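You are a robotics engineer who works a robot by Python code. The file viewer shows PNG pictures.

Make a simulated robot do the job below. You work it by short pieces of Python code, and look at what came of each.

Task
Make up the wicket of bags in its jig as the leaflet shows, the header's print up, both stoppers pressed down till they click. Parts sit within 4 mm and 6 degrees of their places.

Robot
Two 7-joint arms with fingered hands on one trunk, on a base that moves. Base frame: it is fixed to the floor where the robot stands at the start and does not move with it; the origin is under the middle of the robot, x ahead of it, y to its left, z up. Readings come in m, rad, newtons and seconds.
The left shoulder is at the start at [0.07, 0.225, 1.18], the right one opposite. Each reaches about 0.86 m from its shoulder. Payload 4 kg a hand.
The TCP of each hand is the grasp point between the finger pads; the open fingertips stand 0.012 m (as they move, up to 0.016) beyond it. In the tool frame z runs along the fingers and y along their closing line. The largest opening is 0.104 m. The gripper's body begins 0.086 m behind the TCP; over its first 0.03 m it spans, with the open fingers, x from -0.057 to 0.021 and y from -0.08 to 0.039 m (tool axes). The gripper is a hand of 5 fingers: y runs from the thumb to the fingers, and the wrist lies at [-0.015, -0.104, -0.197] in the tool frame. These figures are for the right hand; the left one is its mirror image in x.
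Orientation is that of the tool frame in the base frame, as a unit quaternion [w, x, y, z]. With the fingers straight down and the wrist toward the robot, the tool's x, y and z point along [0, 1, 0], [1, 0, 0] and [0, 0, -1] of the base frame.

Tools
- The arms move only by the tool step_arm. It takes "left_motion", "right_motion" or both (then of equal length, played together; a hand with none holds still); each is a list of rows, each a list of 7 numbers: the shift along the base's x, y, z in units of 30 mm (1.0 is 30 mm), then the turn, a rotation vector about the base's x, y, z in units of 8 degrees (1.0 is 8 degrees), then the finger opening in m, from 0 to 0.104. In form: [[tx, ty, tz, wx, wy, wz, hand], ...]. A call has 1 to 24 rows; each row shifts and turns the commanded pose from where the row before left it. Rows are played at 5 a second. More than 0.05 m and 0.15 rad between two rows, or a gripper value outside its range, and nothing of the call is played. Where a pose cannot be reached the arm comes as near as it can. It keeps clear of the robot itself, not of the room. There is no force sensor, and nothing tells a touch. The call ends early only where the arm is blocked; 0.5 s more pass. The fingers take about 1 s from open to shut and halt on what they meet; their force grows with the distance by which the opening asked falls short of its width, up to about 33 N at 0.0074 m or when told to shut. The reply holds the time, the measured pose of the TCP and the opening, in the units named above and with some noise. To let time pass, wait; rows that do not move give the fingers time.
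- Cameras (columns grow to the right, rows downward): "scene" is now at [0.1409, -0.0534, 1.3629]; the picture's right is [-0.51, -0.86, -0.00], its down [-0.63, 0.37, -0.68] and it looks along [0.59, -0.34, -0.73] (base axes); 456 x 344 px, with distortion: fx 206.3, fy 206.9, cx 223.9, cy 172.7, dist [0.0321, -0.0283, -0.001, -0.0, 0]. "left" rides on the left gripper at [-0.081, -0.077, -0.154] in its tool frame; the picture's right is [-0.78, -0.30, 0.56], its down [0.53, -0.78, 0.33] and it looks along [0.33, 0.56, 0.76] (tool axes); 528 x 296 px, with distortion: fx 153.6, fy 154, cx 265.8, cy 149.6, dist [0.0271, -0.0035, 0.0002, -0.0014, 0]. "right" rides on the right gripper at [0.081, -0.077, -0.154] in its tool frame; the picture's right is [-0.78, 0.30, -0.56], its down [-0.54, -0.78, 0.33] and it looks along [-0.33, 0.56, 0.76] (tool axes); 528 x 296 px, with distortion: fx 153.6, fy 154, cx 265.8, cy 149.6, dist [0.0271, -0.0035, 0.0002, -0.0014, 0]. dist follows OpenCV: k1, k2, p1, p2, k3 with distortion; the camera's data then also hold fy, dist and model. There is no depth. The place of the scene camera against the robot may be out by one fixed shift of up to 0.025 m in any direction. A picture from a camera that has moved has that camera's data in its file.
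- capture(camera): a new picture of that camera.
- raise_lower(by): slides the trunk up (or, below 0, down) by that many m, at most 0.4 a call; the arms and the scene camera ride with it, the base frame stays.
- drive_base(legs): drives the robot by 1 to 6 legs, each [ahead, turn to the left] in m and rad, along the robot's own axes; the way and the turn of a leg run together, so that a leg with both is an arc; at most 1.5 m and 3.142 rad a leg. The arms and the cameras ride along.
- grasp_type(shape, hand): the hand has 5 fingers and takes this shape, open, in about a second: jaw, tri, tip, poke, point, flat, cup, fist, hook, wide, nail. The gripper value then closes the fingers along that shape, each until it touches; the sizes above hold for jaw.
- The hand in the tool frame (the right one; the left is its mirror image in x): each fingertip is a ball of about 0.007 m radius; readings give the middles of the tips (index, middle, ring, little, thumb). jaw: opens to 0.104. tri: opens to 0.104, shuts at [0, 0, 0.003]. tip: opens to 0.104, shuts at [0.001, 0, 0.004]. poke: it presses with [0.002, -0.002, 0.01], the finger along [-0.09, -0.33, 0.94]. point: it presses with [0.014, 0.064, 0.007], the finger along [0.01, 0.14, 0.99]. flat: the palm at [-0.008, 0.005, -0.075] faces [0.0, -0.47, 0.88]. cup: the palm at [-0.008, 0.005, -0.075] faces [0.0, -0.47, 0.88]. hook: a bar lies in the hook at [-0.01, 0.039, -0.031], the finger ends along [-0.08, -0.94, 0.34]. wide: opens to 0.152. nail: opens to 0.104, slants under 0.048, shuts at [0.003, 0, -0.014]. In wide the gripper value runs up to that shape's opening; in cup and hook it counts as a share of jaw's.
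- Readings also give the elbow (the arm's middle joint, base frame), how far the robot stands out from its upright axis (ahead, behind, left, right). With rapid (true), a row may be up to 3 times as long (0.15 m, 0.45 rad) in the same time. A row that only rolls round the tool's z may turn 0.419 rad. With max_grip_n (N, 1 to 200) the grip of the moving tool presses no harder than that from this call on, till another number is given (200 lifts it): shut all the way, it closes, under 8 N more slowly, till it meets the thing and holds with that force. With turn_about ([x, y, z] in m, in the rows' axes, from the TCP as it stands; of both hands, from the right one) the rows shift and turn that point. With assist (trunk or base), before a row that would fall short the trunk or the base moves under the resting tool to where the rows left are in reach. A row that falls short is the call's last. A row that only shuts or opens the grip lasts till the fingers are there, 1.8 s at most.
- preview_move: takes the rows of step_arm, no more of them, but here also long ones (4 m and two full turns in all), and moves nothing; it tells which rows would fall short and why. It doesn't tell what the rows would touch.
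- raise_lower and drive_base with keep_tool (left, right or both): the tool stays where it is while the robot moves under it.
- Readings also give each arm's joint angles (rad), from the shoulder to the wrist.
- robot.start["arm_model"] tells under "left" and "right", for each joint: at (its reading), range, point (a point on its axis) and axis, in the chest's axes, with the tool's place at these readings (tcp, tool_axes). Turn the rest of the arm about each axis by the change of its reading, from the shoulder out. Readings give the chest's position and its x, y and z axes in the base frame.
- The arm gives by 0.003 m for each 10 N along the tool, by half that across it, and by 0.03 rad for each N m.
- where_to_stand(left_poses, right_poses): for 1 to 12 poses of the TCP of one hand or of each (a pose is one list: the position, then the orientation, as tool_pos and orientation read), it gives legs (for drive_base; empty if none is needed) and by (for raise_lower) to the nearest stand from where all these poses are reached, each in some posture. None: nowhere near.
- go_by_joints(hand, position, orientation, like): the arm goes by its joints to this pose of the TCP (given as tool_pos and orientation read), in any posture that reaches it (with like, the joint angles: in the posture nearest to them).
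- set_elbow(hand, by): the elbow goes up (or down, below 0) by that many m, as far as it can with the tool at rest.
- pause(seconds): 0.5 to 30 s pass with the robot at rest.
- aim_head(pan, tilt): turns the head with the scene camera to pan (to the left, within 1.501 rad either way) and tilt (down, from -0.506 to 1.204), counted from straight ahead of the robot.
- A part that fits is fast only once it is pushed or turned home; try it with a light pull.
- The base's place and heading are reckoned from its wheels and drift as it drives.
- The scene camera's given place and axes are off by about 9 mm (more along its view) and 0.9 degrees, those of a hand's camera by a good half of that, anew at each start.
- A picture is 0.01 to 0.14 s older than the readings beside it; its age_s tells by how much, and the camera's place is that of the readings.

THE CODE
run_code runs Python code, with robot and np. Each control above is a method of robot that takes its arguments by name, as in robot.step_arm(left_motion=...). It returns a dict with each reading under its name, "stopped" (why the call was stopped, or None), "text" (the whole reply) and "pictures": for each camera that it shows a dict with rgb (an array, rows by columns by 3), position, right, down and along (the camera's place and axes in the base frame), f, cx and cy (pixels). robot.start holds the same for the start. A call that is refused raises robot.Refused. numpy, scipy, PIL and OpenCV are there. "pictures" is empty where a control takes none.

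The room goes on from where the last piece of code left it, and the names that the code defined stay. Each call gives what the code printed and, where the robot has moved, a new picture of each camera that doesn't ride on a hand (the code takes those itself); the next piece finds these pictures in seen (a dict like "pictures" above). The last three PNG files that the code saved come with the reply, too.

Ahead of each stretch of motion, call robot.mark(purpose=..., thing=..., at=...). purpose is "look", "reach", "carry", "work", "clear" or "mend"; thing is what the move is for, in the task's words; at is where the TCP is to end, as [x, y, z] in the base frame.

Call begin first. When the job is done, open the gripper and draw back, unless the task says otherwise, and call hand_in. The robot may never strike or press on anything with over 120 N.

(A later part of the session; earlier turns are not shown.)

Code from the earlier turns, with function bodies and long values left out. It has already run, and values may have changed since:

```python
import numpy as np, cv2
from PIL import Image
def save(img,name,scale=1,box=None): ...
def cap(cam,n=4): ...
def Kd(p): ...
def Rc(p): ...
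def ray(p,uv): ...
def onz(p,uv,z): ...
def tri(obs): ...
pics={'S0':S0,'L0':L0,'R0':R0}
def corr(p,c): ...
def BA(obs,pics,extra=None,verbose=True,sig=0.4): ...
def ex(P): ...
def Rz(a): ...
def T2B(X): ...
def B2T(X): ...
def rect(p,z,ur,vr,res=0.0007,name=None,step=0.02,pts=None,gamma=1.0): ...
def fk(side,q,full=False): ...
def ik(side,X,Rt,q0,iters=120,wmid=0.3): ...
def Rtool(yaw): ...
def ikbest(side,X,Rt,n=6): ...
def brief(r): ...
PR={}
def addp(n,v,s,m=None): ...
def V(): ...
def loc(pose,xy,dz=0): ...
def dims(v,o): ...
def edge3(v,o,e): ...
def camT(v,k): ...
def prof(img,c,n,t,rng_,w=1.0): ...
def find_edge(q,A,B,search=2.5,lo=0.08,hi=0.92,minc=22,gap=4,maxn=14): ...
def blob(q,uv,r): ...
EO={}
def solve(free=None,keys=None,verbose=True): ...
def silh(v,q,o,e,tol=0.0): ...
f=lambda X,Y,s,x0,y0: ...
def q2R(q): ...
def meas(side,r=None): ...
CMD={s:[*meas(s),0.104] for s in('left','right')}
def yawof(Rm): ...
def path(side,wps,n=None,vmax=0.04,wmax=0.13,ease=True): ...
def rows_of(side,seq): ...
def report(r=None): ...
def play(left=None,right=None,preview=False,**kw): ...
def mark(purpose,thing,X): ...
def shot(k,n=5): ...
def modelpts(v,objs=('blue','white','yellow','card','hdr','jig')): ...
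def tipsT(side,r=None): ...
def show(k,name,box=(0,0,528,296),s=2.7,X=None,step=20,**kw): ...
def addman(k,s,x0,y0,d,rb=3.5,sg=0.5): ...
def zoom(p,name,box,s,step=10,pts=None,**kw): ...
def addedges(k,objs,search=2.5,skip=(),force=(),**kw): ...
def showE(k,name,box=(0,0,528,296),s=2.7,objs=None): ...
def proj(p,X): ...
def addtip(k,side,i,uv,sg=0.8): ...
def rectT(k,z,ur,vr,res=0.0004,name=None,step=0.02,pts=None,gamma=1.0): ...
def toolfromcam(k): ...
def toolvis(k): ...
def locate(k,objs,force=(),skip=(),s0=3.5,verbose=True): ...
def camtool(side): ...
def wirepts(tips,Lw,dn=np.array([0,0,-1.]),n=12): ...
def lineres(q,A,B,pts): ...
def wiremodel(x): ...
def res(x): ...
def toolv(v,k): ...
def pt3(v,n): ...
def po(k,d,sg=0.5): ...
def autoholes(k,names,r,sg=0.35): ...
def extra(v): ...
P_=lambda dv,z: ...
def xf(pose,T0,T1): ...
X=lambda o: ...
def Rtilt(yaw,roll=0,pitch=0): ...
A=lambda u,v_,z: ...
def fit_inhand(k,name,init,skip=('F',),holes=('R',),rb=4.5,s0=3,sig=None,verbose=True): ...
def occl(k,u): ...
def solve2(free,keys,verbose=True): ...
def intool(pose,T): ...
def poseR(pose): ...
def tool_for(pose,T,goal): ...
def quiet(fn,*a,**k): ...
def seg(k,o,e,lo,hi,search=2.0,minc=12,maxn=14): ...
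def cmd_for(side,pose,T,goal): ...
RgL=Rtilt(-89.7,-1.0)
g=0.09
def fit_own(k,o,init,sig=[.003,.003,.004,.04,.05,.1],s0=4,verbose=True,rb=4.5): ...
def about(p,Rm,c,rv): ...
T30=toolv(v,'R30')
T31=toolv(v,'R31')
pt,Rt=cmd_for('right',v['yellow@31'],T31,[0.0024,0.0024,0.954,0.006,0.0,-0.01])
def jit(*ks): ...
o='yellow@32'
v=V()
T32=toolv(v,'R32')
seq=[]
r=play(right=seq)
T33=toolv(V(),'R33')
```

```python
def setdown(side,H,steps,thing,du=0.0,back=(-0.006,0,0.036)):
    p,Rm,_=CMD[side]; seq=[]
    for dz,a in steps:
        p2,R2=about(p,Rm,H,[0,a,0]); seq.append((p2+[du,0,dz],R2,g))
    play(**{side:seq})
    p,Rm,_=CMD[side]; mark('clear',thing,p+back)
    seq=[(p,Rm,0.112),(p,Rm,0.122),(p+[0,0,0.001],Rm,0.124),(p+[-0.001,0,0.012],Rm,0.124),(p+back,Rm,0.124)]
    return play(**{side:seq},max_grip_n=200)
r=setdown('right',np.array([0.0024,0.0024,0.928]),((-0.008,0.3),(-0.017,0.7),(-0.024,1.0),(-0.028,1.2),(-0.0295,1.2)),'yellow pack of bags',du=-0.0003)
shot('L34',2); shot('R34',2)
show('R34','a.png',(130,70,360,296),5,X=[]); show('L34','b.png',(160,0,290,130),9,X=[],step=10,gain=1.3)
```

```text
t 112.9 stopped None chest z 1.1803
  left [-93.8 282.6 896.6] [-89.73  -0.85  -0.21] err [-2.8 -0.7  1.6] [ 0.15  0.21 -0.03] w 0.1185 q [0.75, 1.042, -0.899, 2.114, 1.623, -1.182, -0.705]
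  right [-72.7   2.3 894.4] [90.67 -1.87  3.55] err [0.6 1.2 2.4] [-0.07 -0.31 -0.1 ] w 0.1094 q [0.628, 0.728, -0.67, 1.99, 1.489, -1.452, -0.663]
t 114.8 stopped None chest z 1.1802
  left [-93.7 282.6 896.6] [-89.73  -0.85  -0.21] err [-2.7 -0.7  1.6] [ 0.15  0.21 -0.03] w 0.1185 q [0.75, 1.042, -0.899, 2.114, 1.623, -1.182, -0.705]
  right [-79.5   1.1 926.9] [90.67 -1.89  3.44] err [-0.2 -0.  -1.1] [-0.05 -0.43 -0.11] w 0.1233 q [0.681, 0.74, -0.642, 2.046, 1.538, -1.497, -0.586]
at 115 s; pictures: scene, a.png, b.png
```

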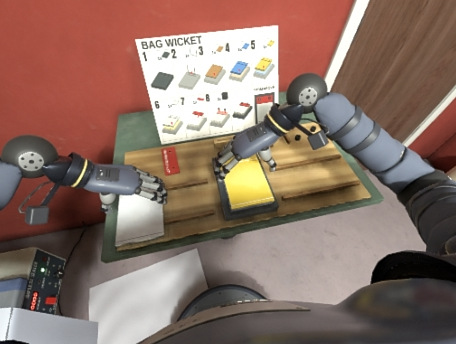

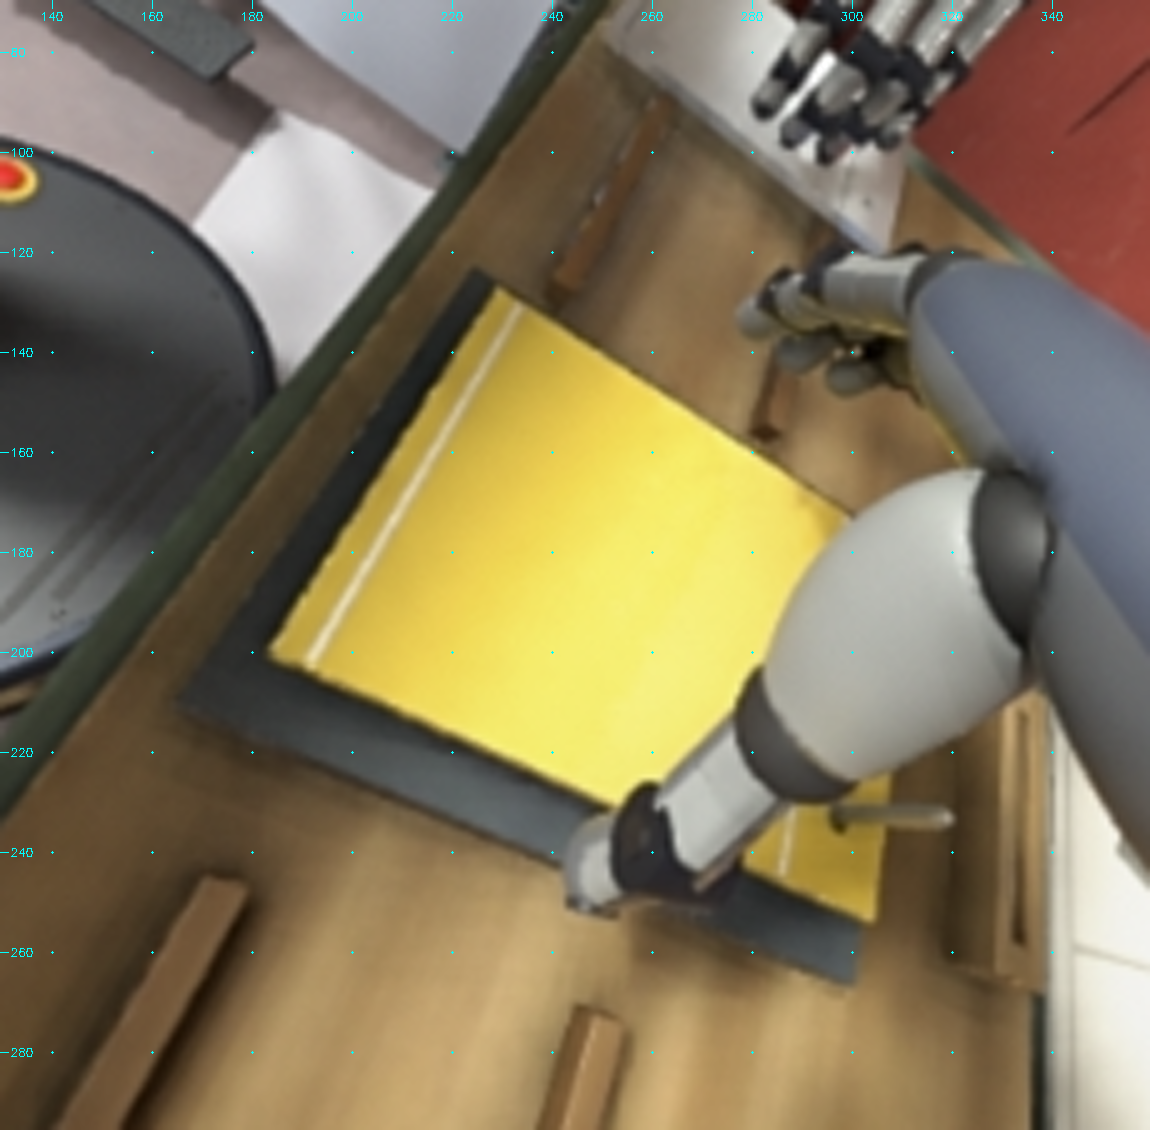

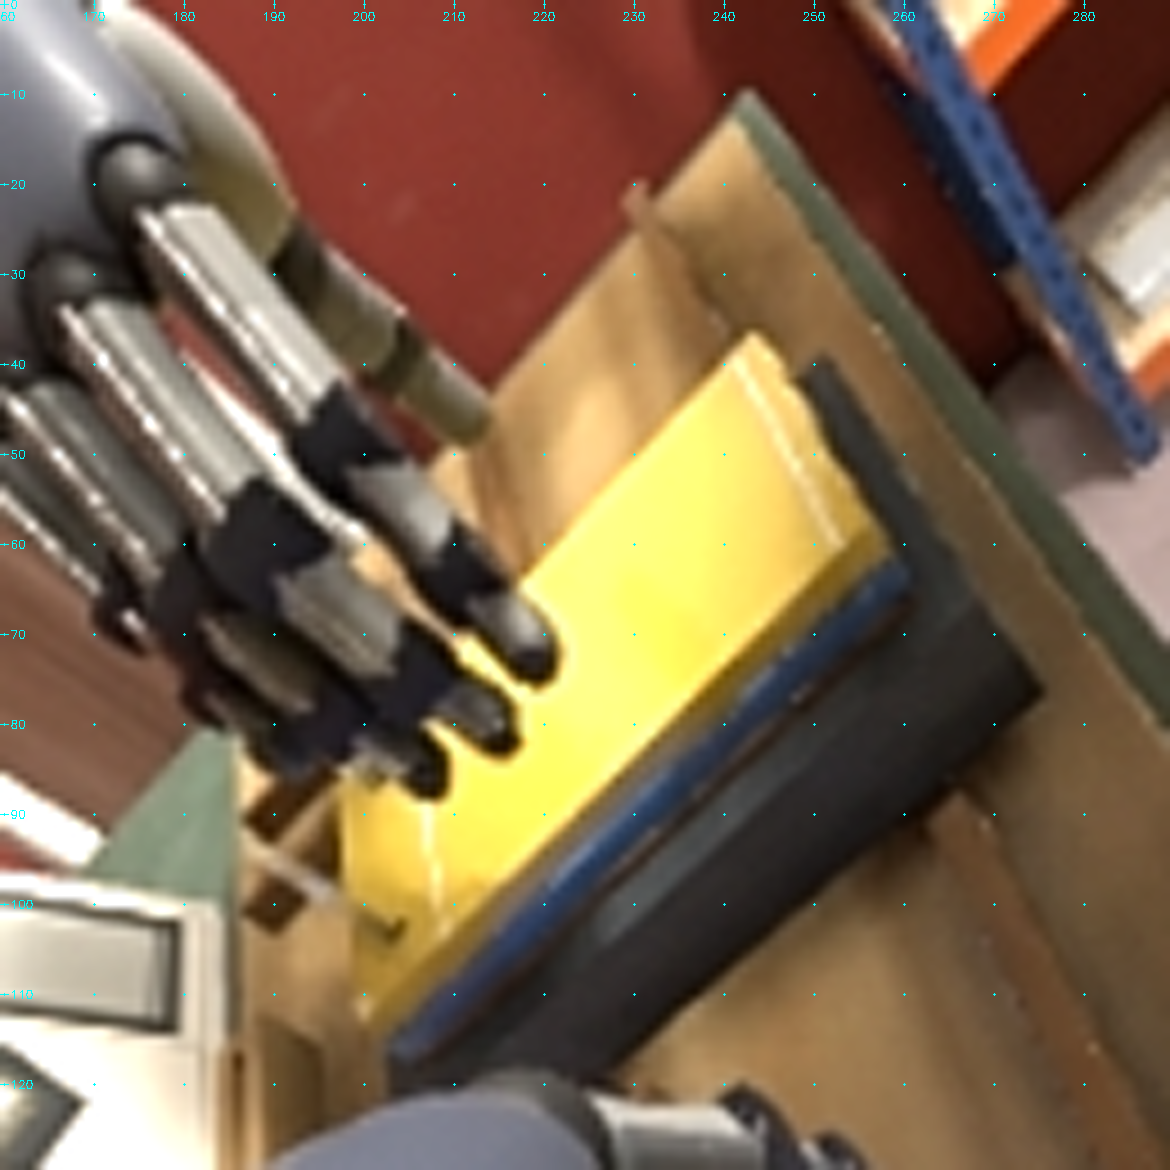

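```python
v=V(); Tl=toolv(v,'L32'); print(np.round(Tl[0]*1000,1),yawof(Tl[1]))
mark('reach','white pack of bags',(-0.093,0.282,0.866))
r=robot.grasp_type(shape='tip',hand='right'); CMD['right'][2]=0.104
sr=path('right',[((-0.07,-0.05,0.955),None,0.09),((0.02,-0.19,0.95),Rtool(76),0.045),((0.074,-0.228,0.905),Rtool(70),0.032)],vmax=0.036)
pl=CMD['left'][0]+(np.array([-0.0932,0.2820,0.8657])-Tl[0]); print(pl,len(sr))
sl=[tuple(CMD['left'])]*(len(sr)-5)+[(A(pl[0],pl[1],pl[2]+dz),RgL,0.118) for dz in (0.025,0.017,0.009,0.003,0)]
r=play(sl,sr); print(r['right_fingertips'])
if abs(meas('left')[0][2]-pl[2])<0.003:
    r=play([(pl,RgL,w) for w in (0.106,0.09,0.09,0.09)],max_grip_n=6); print(r['left_fingertips'])
    shot('L35',2)
    mark('carry','white pack of bags',(-0.072,0.002,0.903))
    r=play([(pl+[0,0,dz],RgL,g) for dz in (0.004,0.011,0.020)]); print(r['left_fingertips'])
shot('R36',3); shot('L36',2); shot('S36',3)
ims=[cv2.resize(pics[k]['rgb'][90:270,205:375],None,fx=4.3,fy=4.3,interpolation=cv2.INTER_CUBIC) for k in('L35','L36')]
Image.fromarray(np.hstack(ims)).save('a.png'); show('R36','b.png',(100,0,400,296),4,X=[v['wL'],v['wR'],v['s1'],v['s2']]); show('S36','c.png',(190,110,330,230),9,X=[v['wL'],v['wR']],step=10)
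```

```text
[-92.7 282.  896.9] [-89.72  -1.1   -0.21]
[-0.09151644  0.28330567  0.86381625] 10
t 118.5 stopped None chest z 1.1802
  left [-93.8 281.9 865.5] [-89.84  -0.85  -0.21] err [-2.3 -1.4  1.7] [ 0.15  0.2  -0.14] w 0.1185 q [0.693, 1.031, -0.927, 2.084, 1.578, -1.131, -0.75]
  right [  75.7 -226.5  906.5] [70.01  0.    0.  ] err [1.7 1.5 1.5] [0.   0.   0.01] w 0.0322 q [0.778, 0.869, -0.489, 1.337, 1.559, -1.508, -1.047]
[[0.0007, 0.0211, 0.0033], [-0.0086, -0.0044, -0.0471], [-0.0252, -0.0073, -0.0549], [-0.0359, -0.0082, -0.0617], [0.0004, -0.0228, 0.0029]]
t 119.9 stopped None chest z 1.1803
  left [-93.6 282.  865.9] [-89.84  -0.96  -0.19] err [-2.1 -1.3  2.1] [ 0.04  0.19 -0.14] w 0.1096 q [0.693, 1.031, -0.925, 2.082, 1.581, -1.131, -0.752]
  right [  75.4 -226.6  906.7] [69.9  0.   0. ] err [1.4 1.4 1.7] [ 0.   0.  -0.1] w 0.0317 q [0.778, 0.871, -0.487, 1.339, 1.559, -1.506, -1.045]
[[-0.0065, 0.0619, 0.001], [0.0118, 0.0602, 0.0031], [0.0283, 0.0594, -0.0002], [0.0424, 0.0516, -0.0161], [-0.0017, -0.0611, -0.0002]]
t 121.0 stopped None chest z 1.1802
  left [-93.  283.3 883.3] [-89.84  -0.85  -0.21] err [-1.5 -0.  -0.5] [ 0.15  0.2  -0.14] w 0.1084 q [0.726, 1.038, -0.904, 2.101, 1.607, -1.164, -0.724]
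  right [  75.6 -226.7  906.6] [69.9  0.   0. ] err [1.6 1.3 1.6] [ 0.   0.  -0.1] w 0.0317 q [0.778, 0.871, -0.487, 1.339, 1.559, -1.508, -1.045]
[[-0.0054, 0.061, 0.002], [0.0118, 0.0602, 0.0031], [0.0278, 0.0596, 0.0], [0.0424, 0.0516, -0.0161], [-0.0001, -0.0615, 0.0]]
at 121 s; pictures: scene, a.png, b.png, c.png
```

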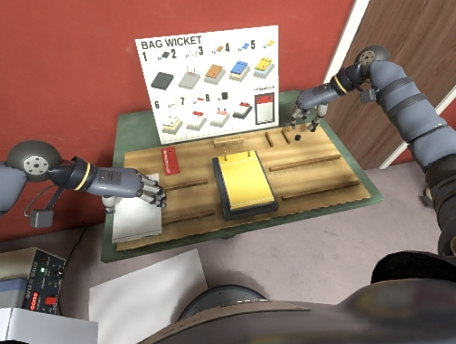

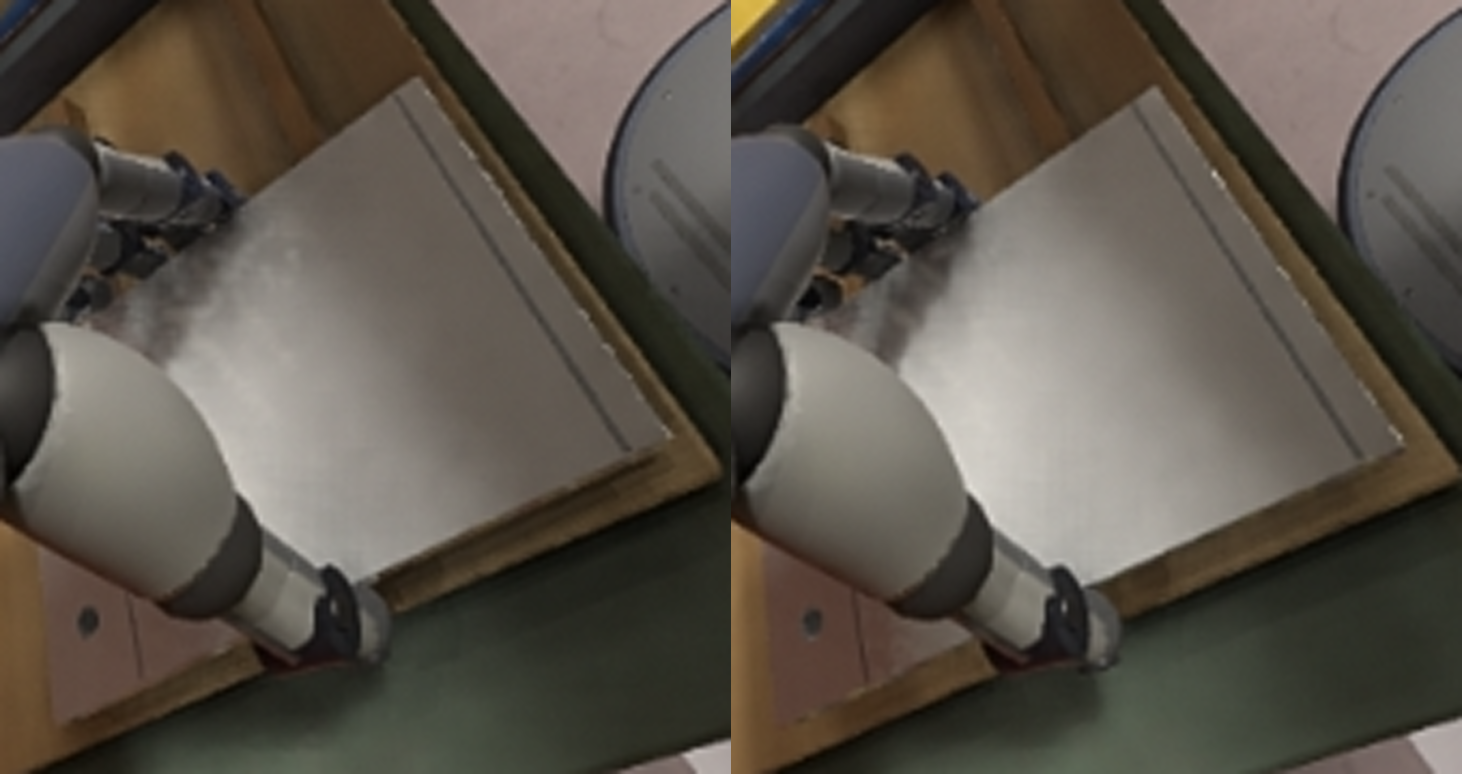

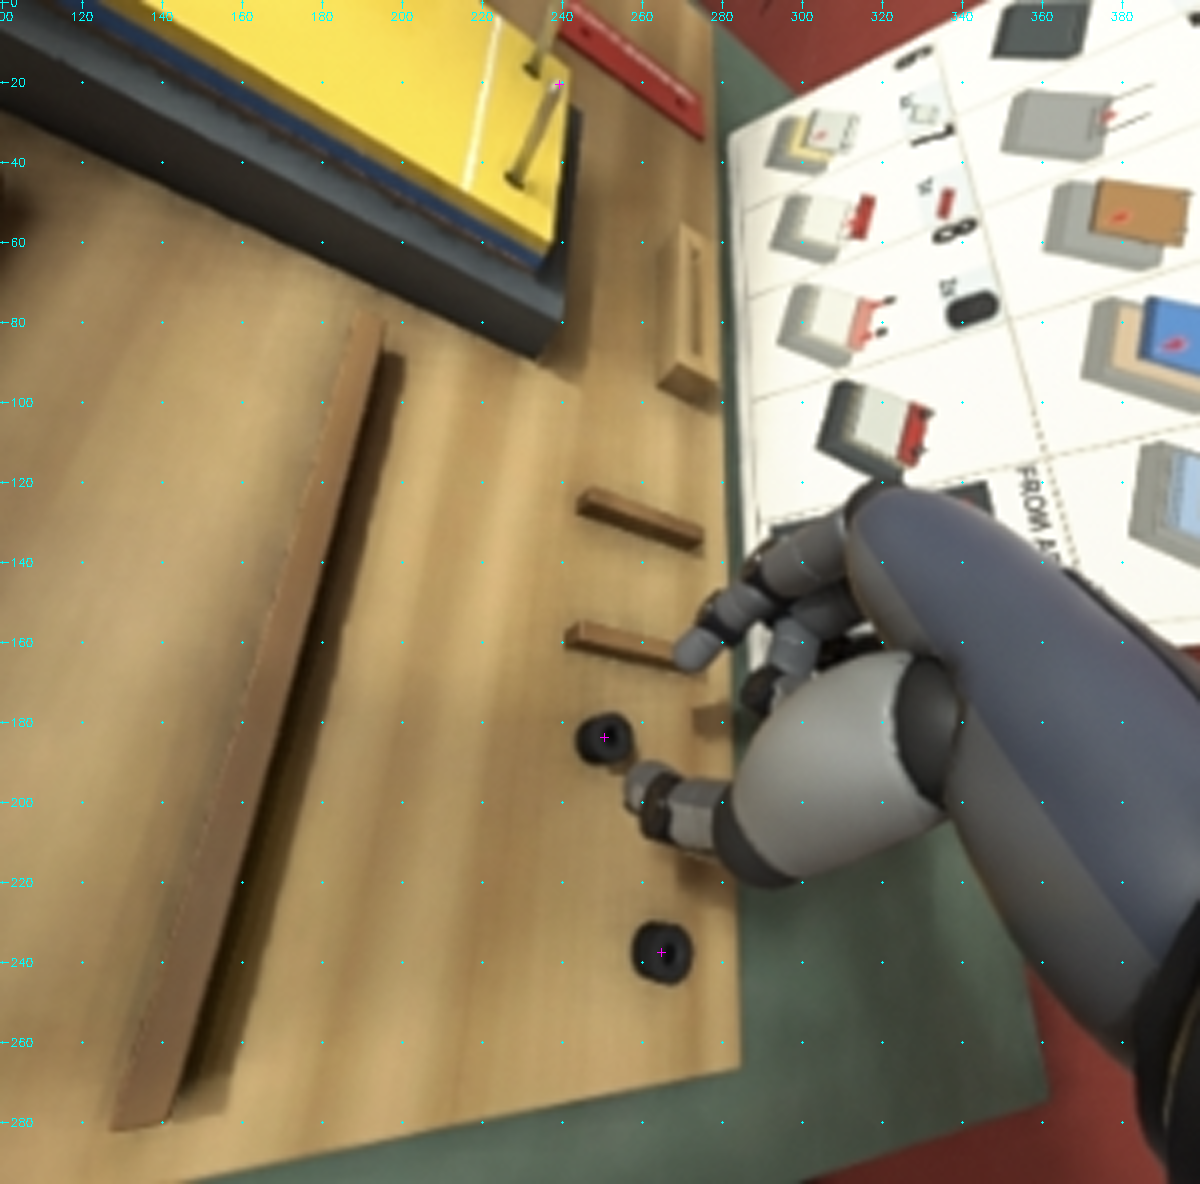

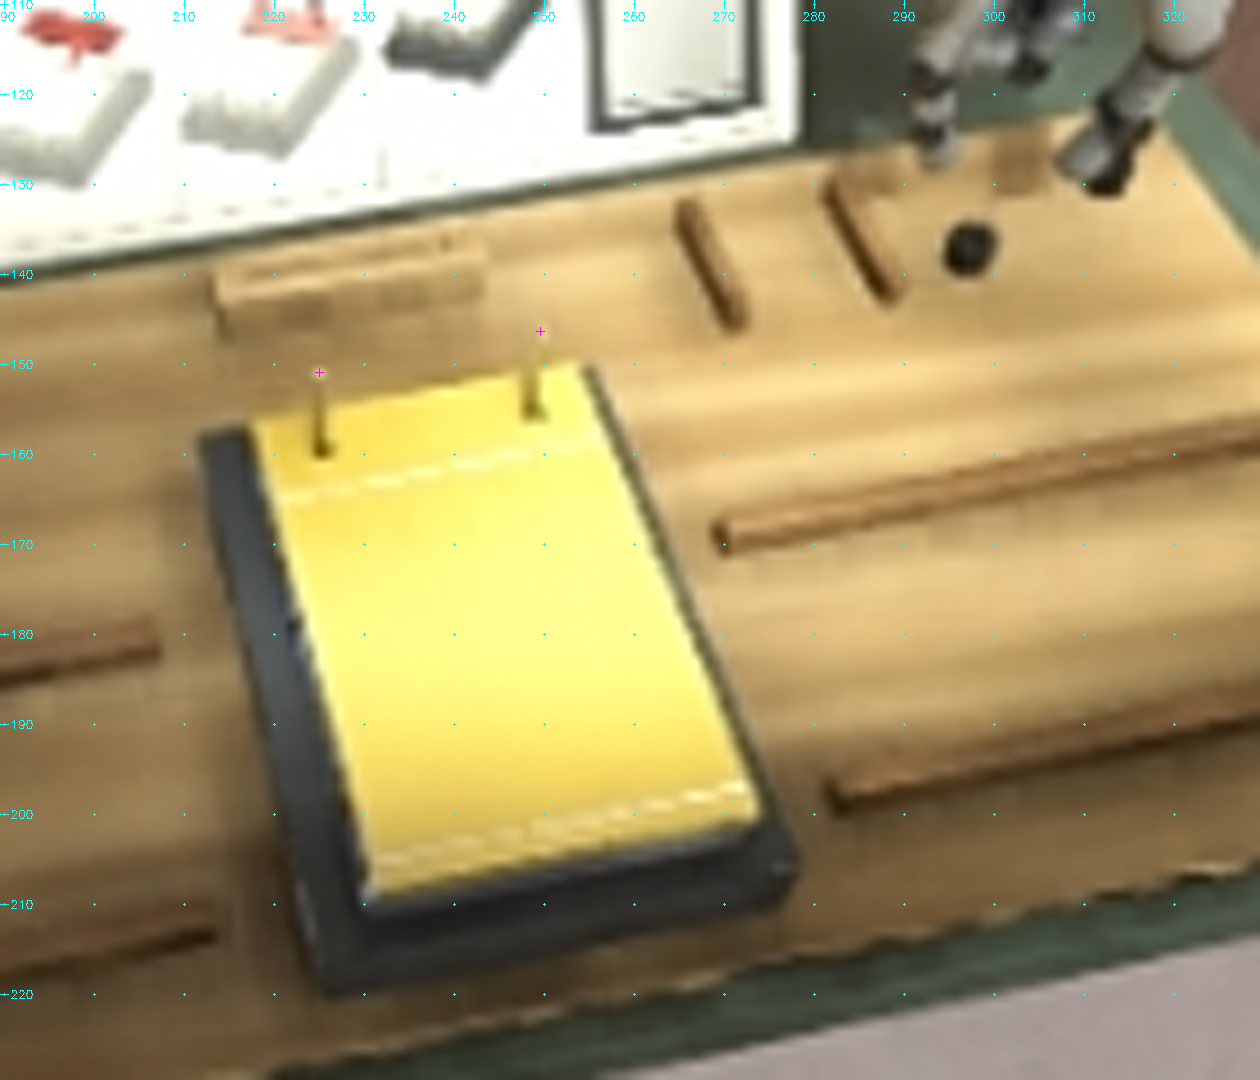

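```python
v=V(); T35=toolv(v,'L35'); T36=toolv(v,'L36')
quiet(fit_own,'L35','white@35',v['white'],sig=[.003,.003,.002,.03,.003,.003])
v=V(); fit_own('L36','white@36',xf(v['white@35'],T35,T36)+[0,0,0.001,0,0.0,-0.03]); v=V()
pt,Rt=cmd_for('left',v['white@36'],T36,[0.0024,0.0026,0.954,0.008,0.0,-0.012]); print(np.round(pt*1000,1),yawof(Rt))
seq=path('left',[((-0.091,0.26,0.915),None,g),((-0.083,0.175,0.950),Rt,g),((pt[0]-0.002,0.065,0.952),None,g),(pt,None,g)],vmax=0.034)
r=play(seq); print(r['left_fingertips'])
shot('L37',2); shot('R37',2); shot('S37',2)
T37=toolv(V(),'L37'); addp('white@37',xf(v['white@36'],T36,T37),[.005,.005,.005,.05,.08,.1])
show('L37','a.png',(170,70,400,296),5,X=X('white@37')); show('R37','b.png',(160,0,300,100),9,X=X('white@37'),step=10); show('S37','c.png',(170,110,310,220),9,X=X('white@37'),step=10)
```

```text
L36 white@36N:0.0/0.2 white@36R:0.0/0.1 white@36L:0.0/0.1 white@36.L:(0.0,0.0)
white@36 [-17.4 283.4 892.7   7.1  13.5 -40.9] +- [ 0.2  0.3  0.8  3.4 16.2 15.3]
cost 1.2 n 53
[[ 75.  -35.3  -8.7]
 [ 75.3  34.7  -6.5]
 [-77.2   0.   -0.8]]
[-71.9   2.3 947.3] [-89.61  -1.77  -1.66]
t 123.4 stopped None chest z 1.1801
  left [-73.5   1.6 946.5] [-89.6   -1.61  -1.36] err [-1.6 -0.7 -0.8] [ 0.16 -0.29  0.02] w 0.1082 q [1.079, 0.204, -1.145, 1.792, 1.264, -1.288, -0.15]
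  right [  75.5 -226.6  906.6] [69.9   0.15  0.07] err [1.5 1.4 1.6] [-0.11  0.12 -0.1 ] w 0.0317 q [0.778, 0.871, -0.487, 1.339, 1.559, -1.508, -1.045]
[[-0.0054, 0.061, 0.002], [0.0118, 0.0602, 0.0031], [0.0265, 0.0591, 0.0001], [0.0434, 0.0511, -0.017], [0.0008, -0.0618, -0.0004]]
at 123 s; pictures: scene, a.png, b.png, c.png
```

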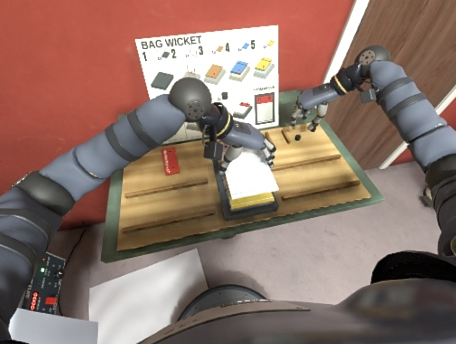

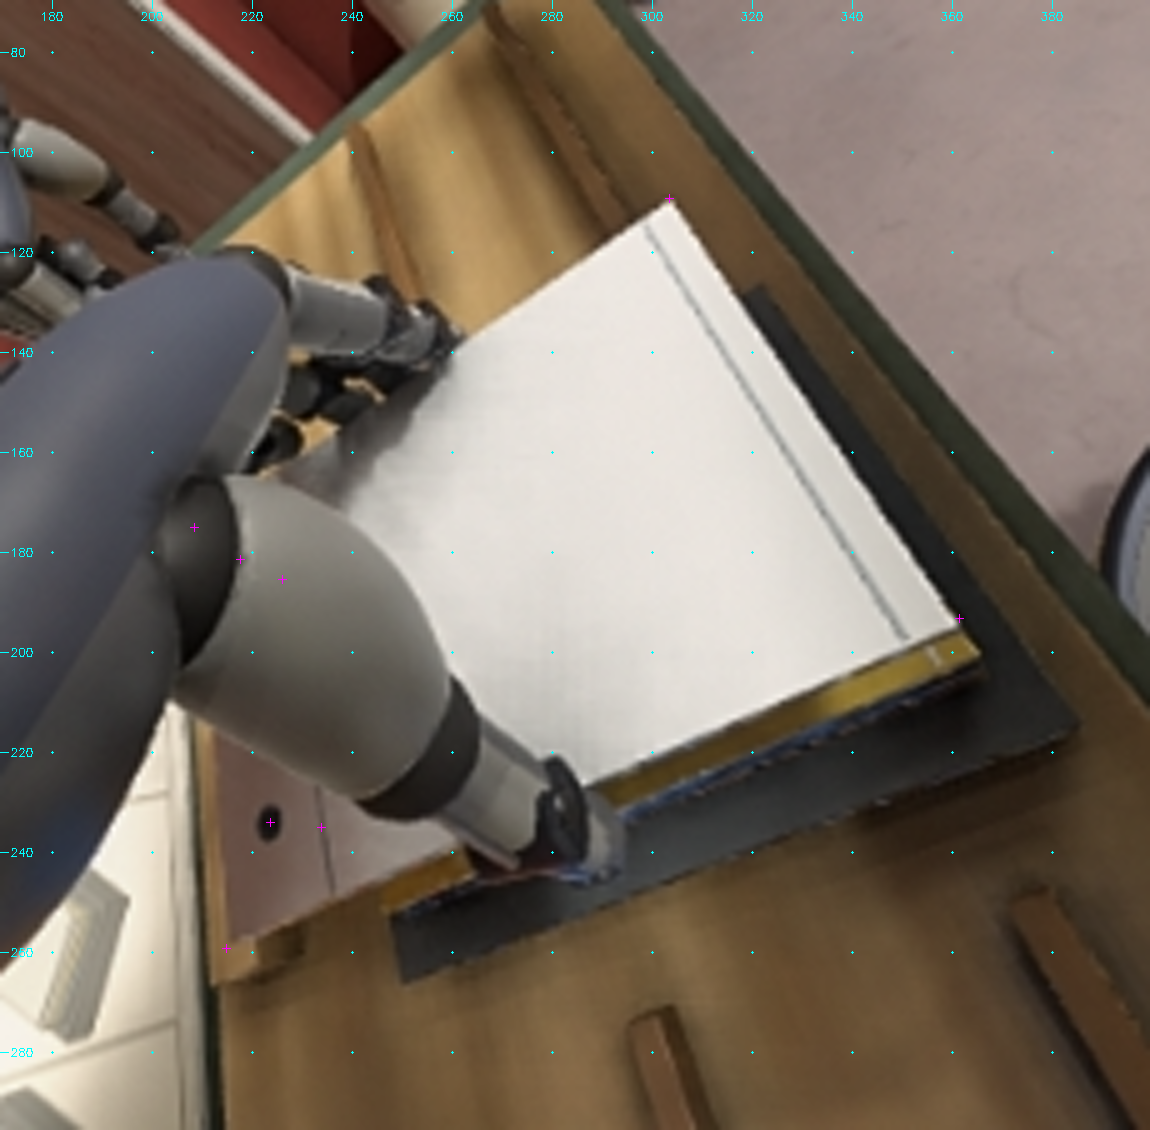

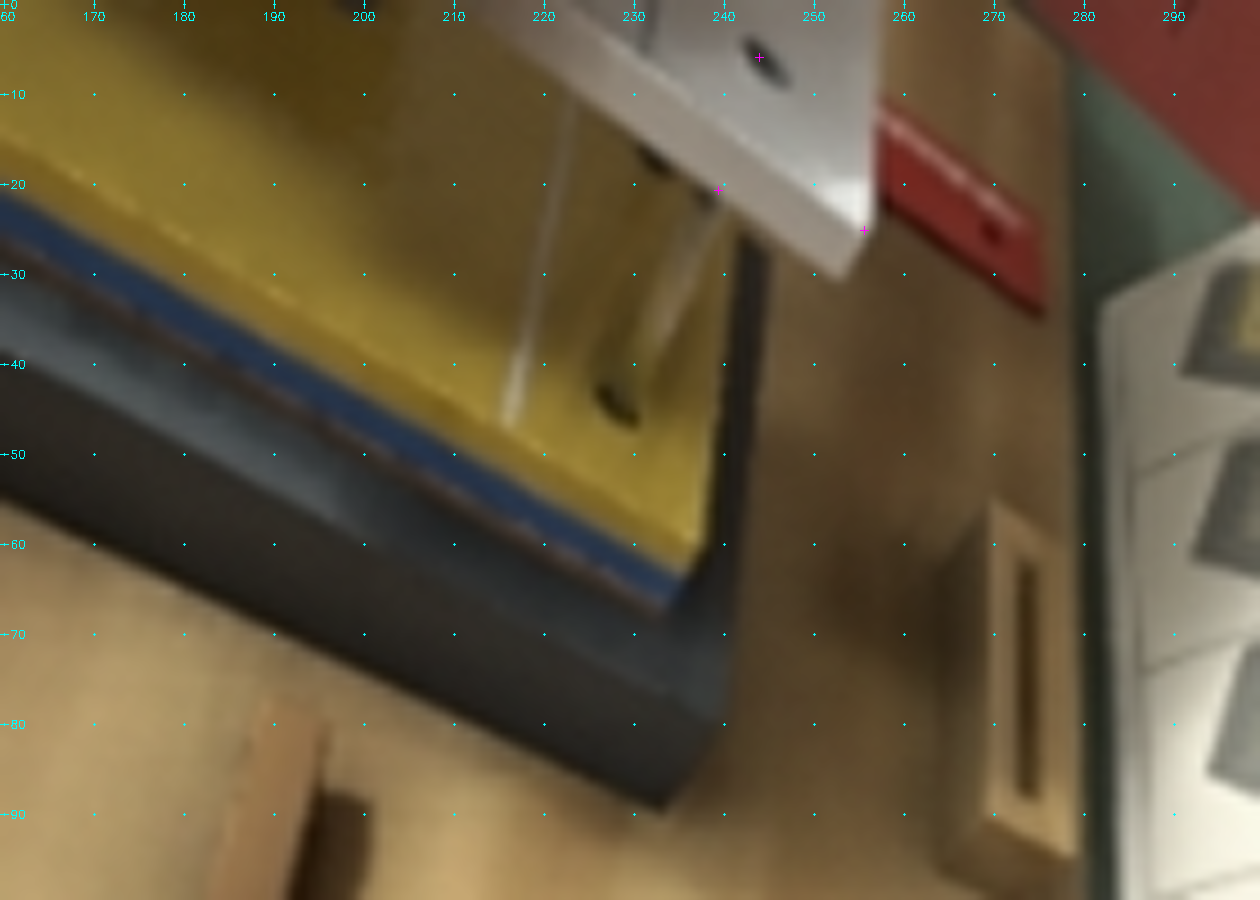

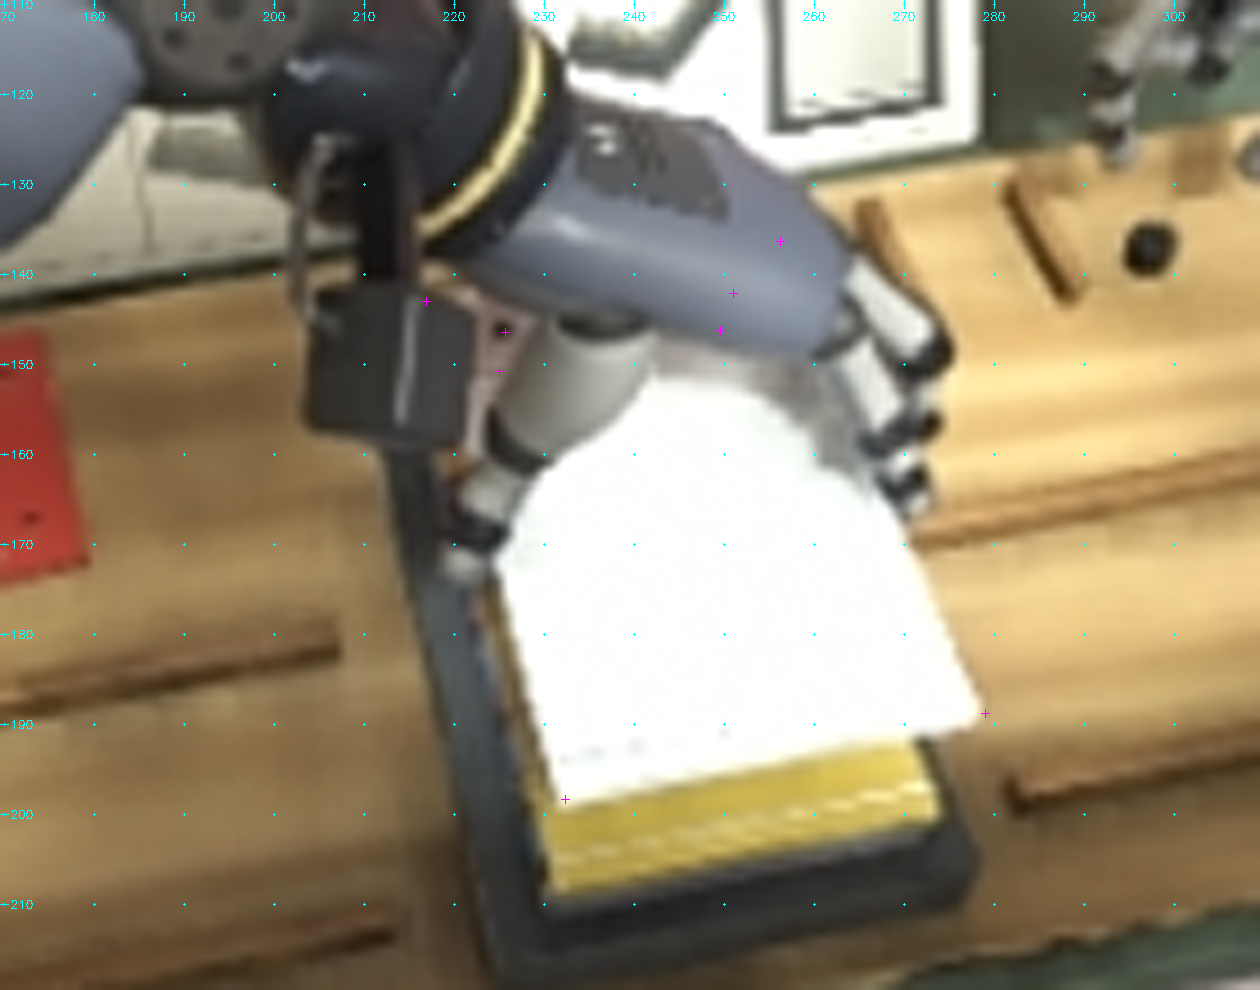

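```python
jit('R36','S36','L37','R37','S37')
addp('yellow@j',[0.0024,0.0015,0.898,0.006],[.003,.003,.002,.03])
addp('wL3',V()['wL2'],[.001,.001,.0005]); addp('wR3',V()['wR2'],[.001,.001,.0005])
po('R36',{'wR3':(238.6,21.0),'s1':(250.3,184),'s2':(264.6,237.3)},0.6)
for it in range(3):
    s_=2.5 if it==0 else 1.75
    k='S36'; seg(k,'jig','R',.05,.95,2); seg(k,'jig','F',.02,.1,2); seg(k,'yellow@j','F',.05,.95,s_); seg(k,'yellow@j','R',.05,.95,s_); seg(k,'yellow@j','L',.05,.95,s_); autoholes(k,['hdr.R'],2.2,.5)
    k='R36'; seg(k,'jig','R',.3,.95,2); seg(k,'jig','F',.3,.95,2); seg(k,'yellow@j','R',.05,.9,2); seg(k,'yellow@j','F',.05,.95,s_); autoholes(k,['hdr.L'],3,.5)
    EO[k]['jig','R']=find_edge(camT(V(),k),*edge3(V(),'jig','R'),search=2,lo=.02,hi=.6,minc=10)
    solve2(['yellow@j','jR36','jS36','wR3'],['R36','S36'],it==2)
o='white@37'; PR['jR37'][0][:]=PR['jR36'][0]; PR['jR37'][1][:]=PR['jR36'][0]; PR['jR37'][2][:]=[.0002]*3+[.0005]*3
for it in range(3):
    s_=2.5 if it<1 else 1.75; k='L37'
    seg(k,o,'N',.05,.95,s_); seg(k,o,'R',.62,.97,s_); seg(k,o,'L',.03,.42,s_); seg(k,o,'F',.03,.3,1.5); autoholes(k,[o+'.L'],5,.3)
    seg(k,'jig','L',.05,.95,s_); seg(k,'jig','N',.1,.95,2); seg(k,'jig','F',.02,.12,2)
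    k='R37'; seg(k,'jig','R',.02,.6,2,minc=8); seg(k,'yellow@j','F',.6,.95,2); seg(k,o,'F',.6,.95,s_); seg(k,o,'R',.02,.2,s_); autoholes(k,[o+'.R'],4,.3)
    k='S37'; seg(k,'jig','R',.75,.95,2); seg(k,o,'R',.62,.97,s_); seg(k,o,'L',.03,.4,s_); autoholes(k,[o+'.L'],1.8,.35)
    solve2([o,'jR37','jL37','jS37'],['R37','L37','S37'],it==2)
v=V(); T37=toolv(v,'L37'); print(np.round(T37[0]*1000,1),yawof(T37[1])); print('holes bottom',np.round(loc(v[o],[(0,.035),(0,-.035)],-0.008)*1000,1),'tips',np.round([v['wL3']*1000,v['wR3']*1000],1)); print(np.round(intool(v[o],T37)*1000,1))
showE('L37','a.png',(170,70,400,296),5); showE('R36','b.png',(160,0,300,100),9)
```

```text
R36 jigR:-0.0/0.1 jigF:-0.0/0.3 yellow@jR:0.0/0.0 yellow@jF:-0.1/0.2 wR3:(0.4,-0.1) s1:(0.3,-0.1) s2:(0.2,0.2) hdr.L:(0.2,1.9)
S36 jigR:0.3/0.5 jigF:-0.1/0.0 yellow@jF:0.1/0.1 yellow@jR:-0.1/0.1 yellow@jL:0.0/0.1 hdr.R:(-1.8,1.0)
yellow@j [  1.  -2. 900.   9.] +- [0.4 0.6 0.4 4.4]
wR3 [  3.  -32.5 934.8] +- [0.7 0.9 0.5]
cost 22.6 n 126
L37 white@37N:-0.0/0.1 white@37R:0.1/0.1 white@37L:0.1/0.1 white@37F:0.1/0.2 jigL:-0.2/0.5 jigN:-0.0/0.1 jigF:-0.1/0.0 white@37.L:(0.5,-0.0)
R37 jigR:-0.0/0.2 yellow@jF:-0.1/0.0 white@37F:-0.1/0.1 white@37R:-0.2/0.6 white@37.R:(0.2,0.6)
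S37 jigR:-0.2/0.9 white@37R:-0.1/0.1 white@37L:-0.2/0.1 white@37.L:(0.0,0.0)
white@37 [ 1.800e+00  5.000e-01  9.532e+02  1.300e+00 -9.000e+00 -1.330e+01] +- [0.2 0.4 0.3 2.6 6.3 6. ]
cost 26.3 n 150
[-7.390e+01 -3.000e-01  9.483e+02] [-89.75  -1.85  -1.45]
holes bottom [[  1.9  35.4 944.9]
 [  2.  -34.6 945.5]] tips [[  2.   37.4 935.1]
 [  3.  -32.5 934.8]]
[[ 75.6 -35.3  -7.7]
 [ 75.4  34.7  -6.1]
 [-76.9  -0.8  -1. ]]
at 123 s; pictures: a.png, b.png
```

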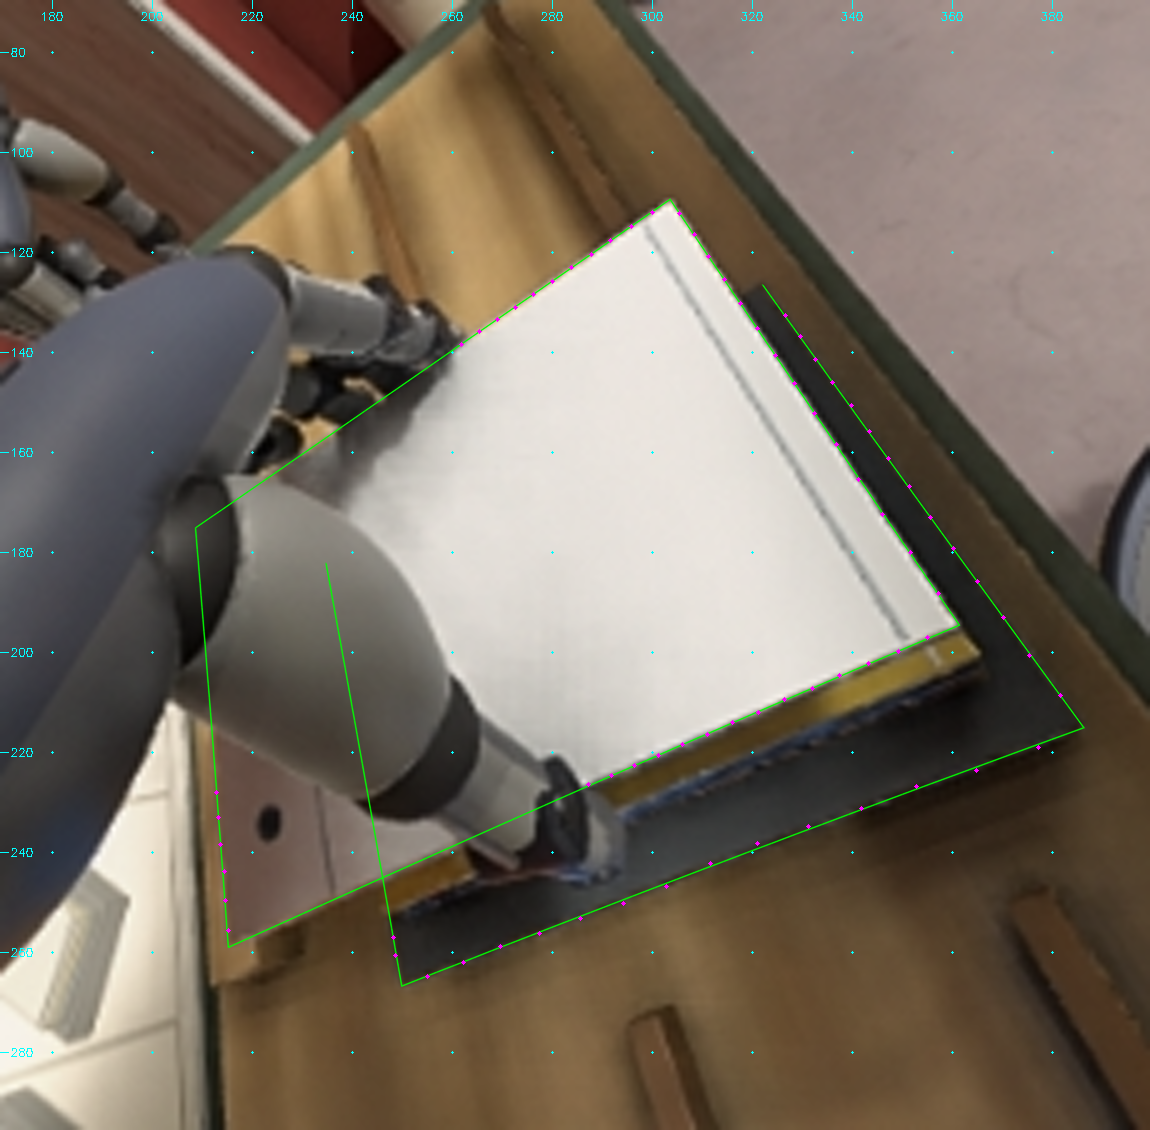

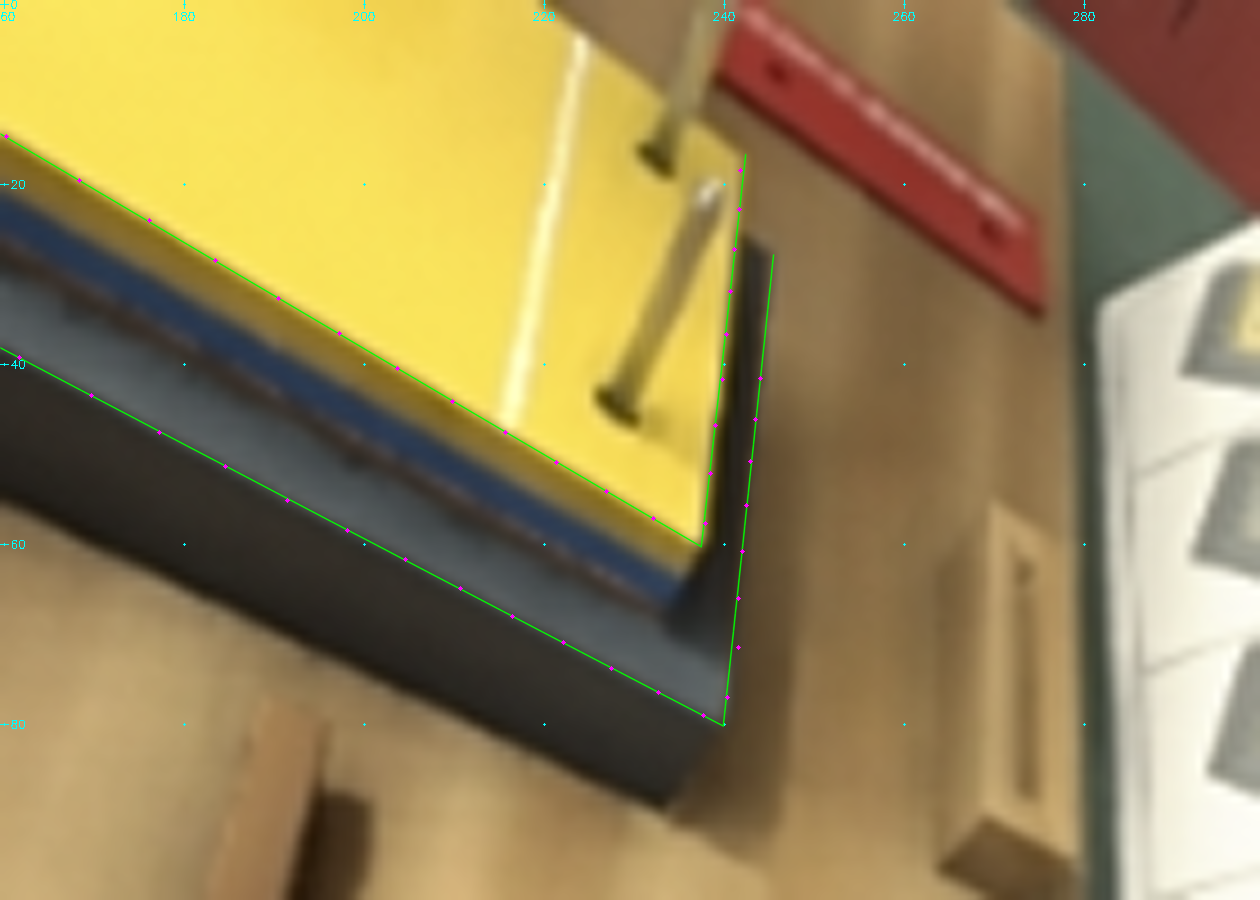

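```python
seq=[]
for z,ro,pit in ((0.950,-0.005,-0.015),(0.946,-0.003,-0.015),(0.941,0,-0.015),(0.936,0,-0.015),(0.931,0,-0.015),(0.926,0,-0.015)):
    seq.append((*cmd_for('left',v[o],T37,[0.0024,0.0018,z,0.006,ro,pit]),g))
r=play(seq); print(r['left_fingertips'])
shot('L38',2); shot('R38',2)
T38=toolv(V(),'L38'); addp('white@38',xf(v[o],T37,T38),[.003,.003,.002,.03,.03,.06])
show('L38','a.png',(170,70,400,296),5,X=X('white@38')[:4]); show('R38','b.png',(160,0,300,100),9,X=X('white@38')[:4],step=10,gain=1.3)
```

```text
t 124.9 stopped None chest z 1.1801
  left [-71.1   2.8 920.6] [-89.49  -1.16  -1.44] err [ 0.1 -0.5  0.7] [ 0.1  -0.12 -0.14] w 0.1078 q [1.038, 0.215, -1.173, 1.778, 1.227, -1.255, -0.173]
  right [  75.5 -226.6  906.5] [69.9  0.   0. ] err [1.5 1.4 1.5] [ 0.   0.  -0.1] w 0.0317 q [0.778, 0.871, -0.487, 1.339, 1.559, -1.508, -1.045]
[[-0.0054, 0.061, 0.002], [0.0118, 0.0602, 0.0031], [0.0265, 0.0591, 0.0001], [0.0429, 0.0527, -0.0167], [-0.0001, -0.0621, 0.0005]]
at 125 s; pictures: scene, a.png, b.png
```

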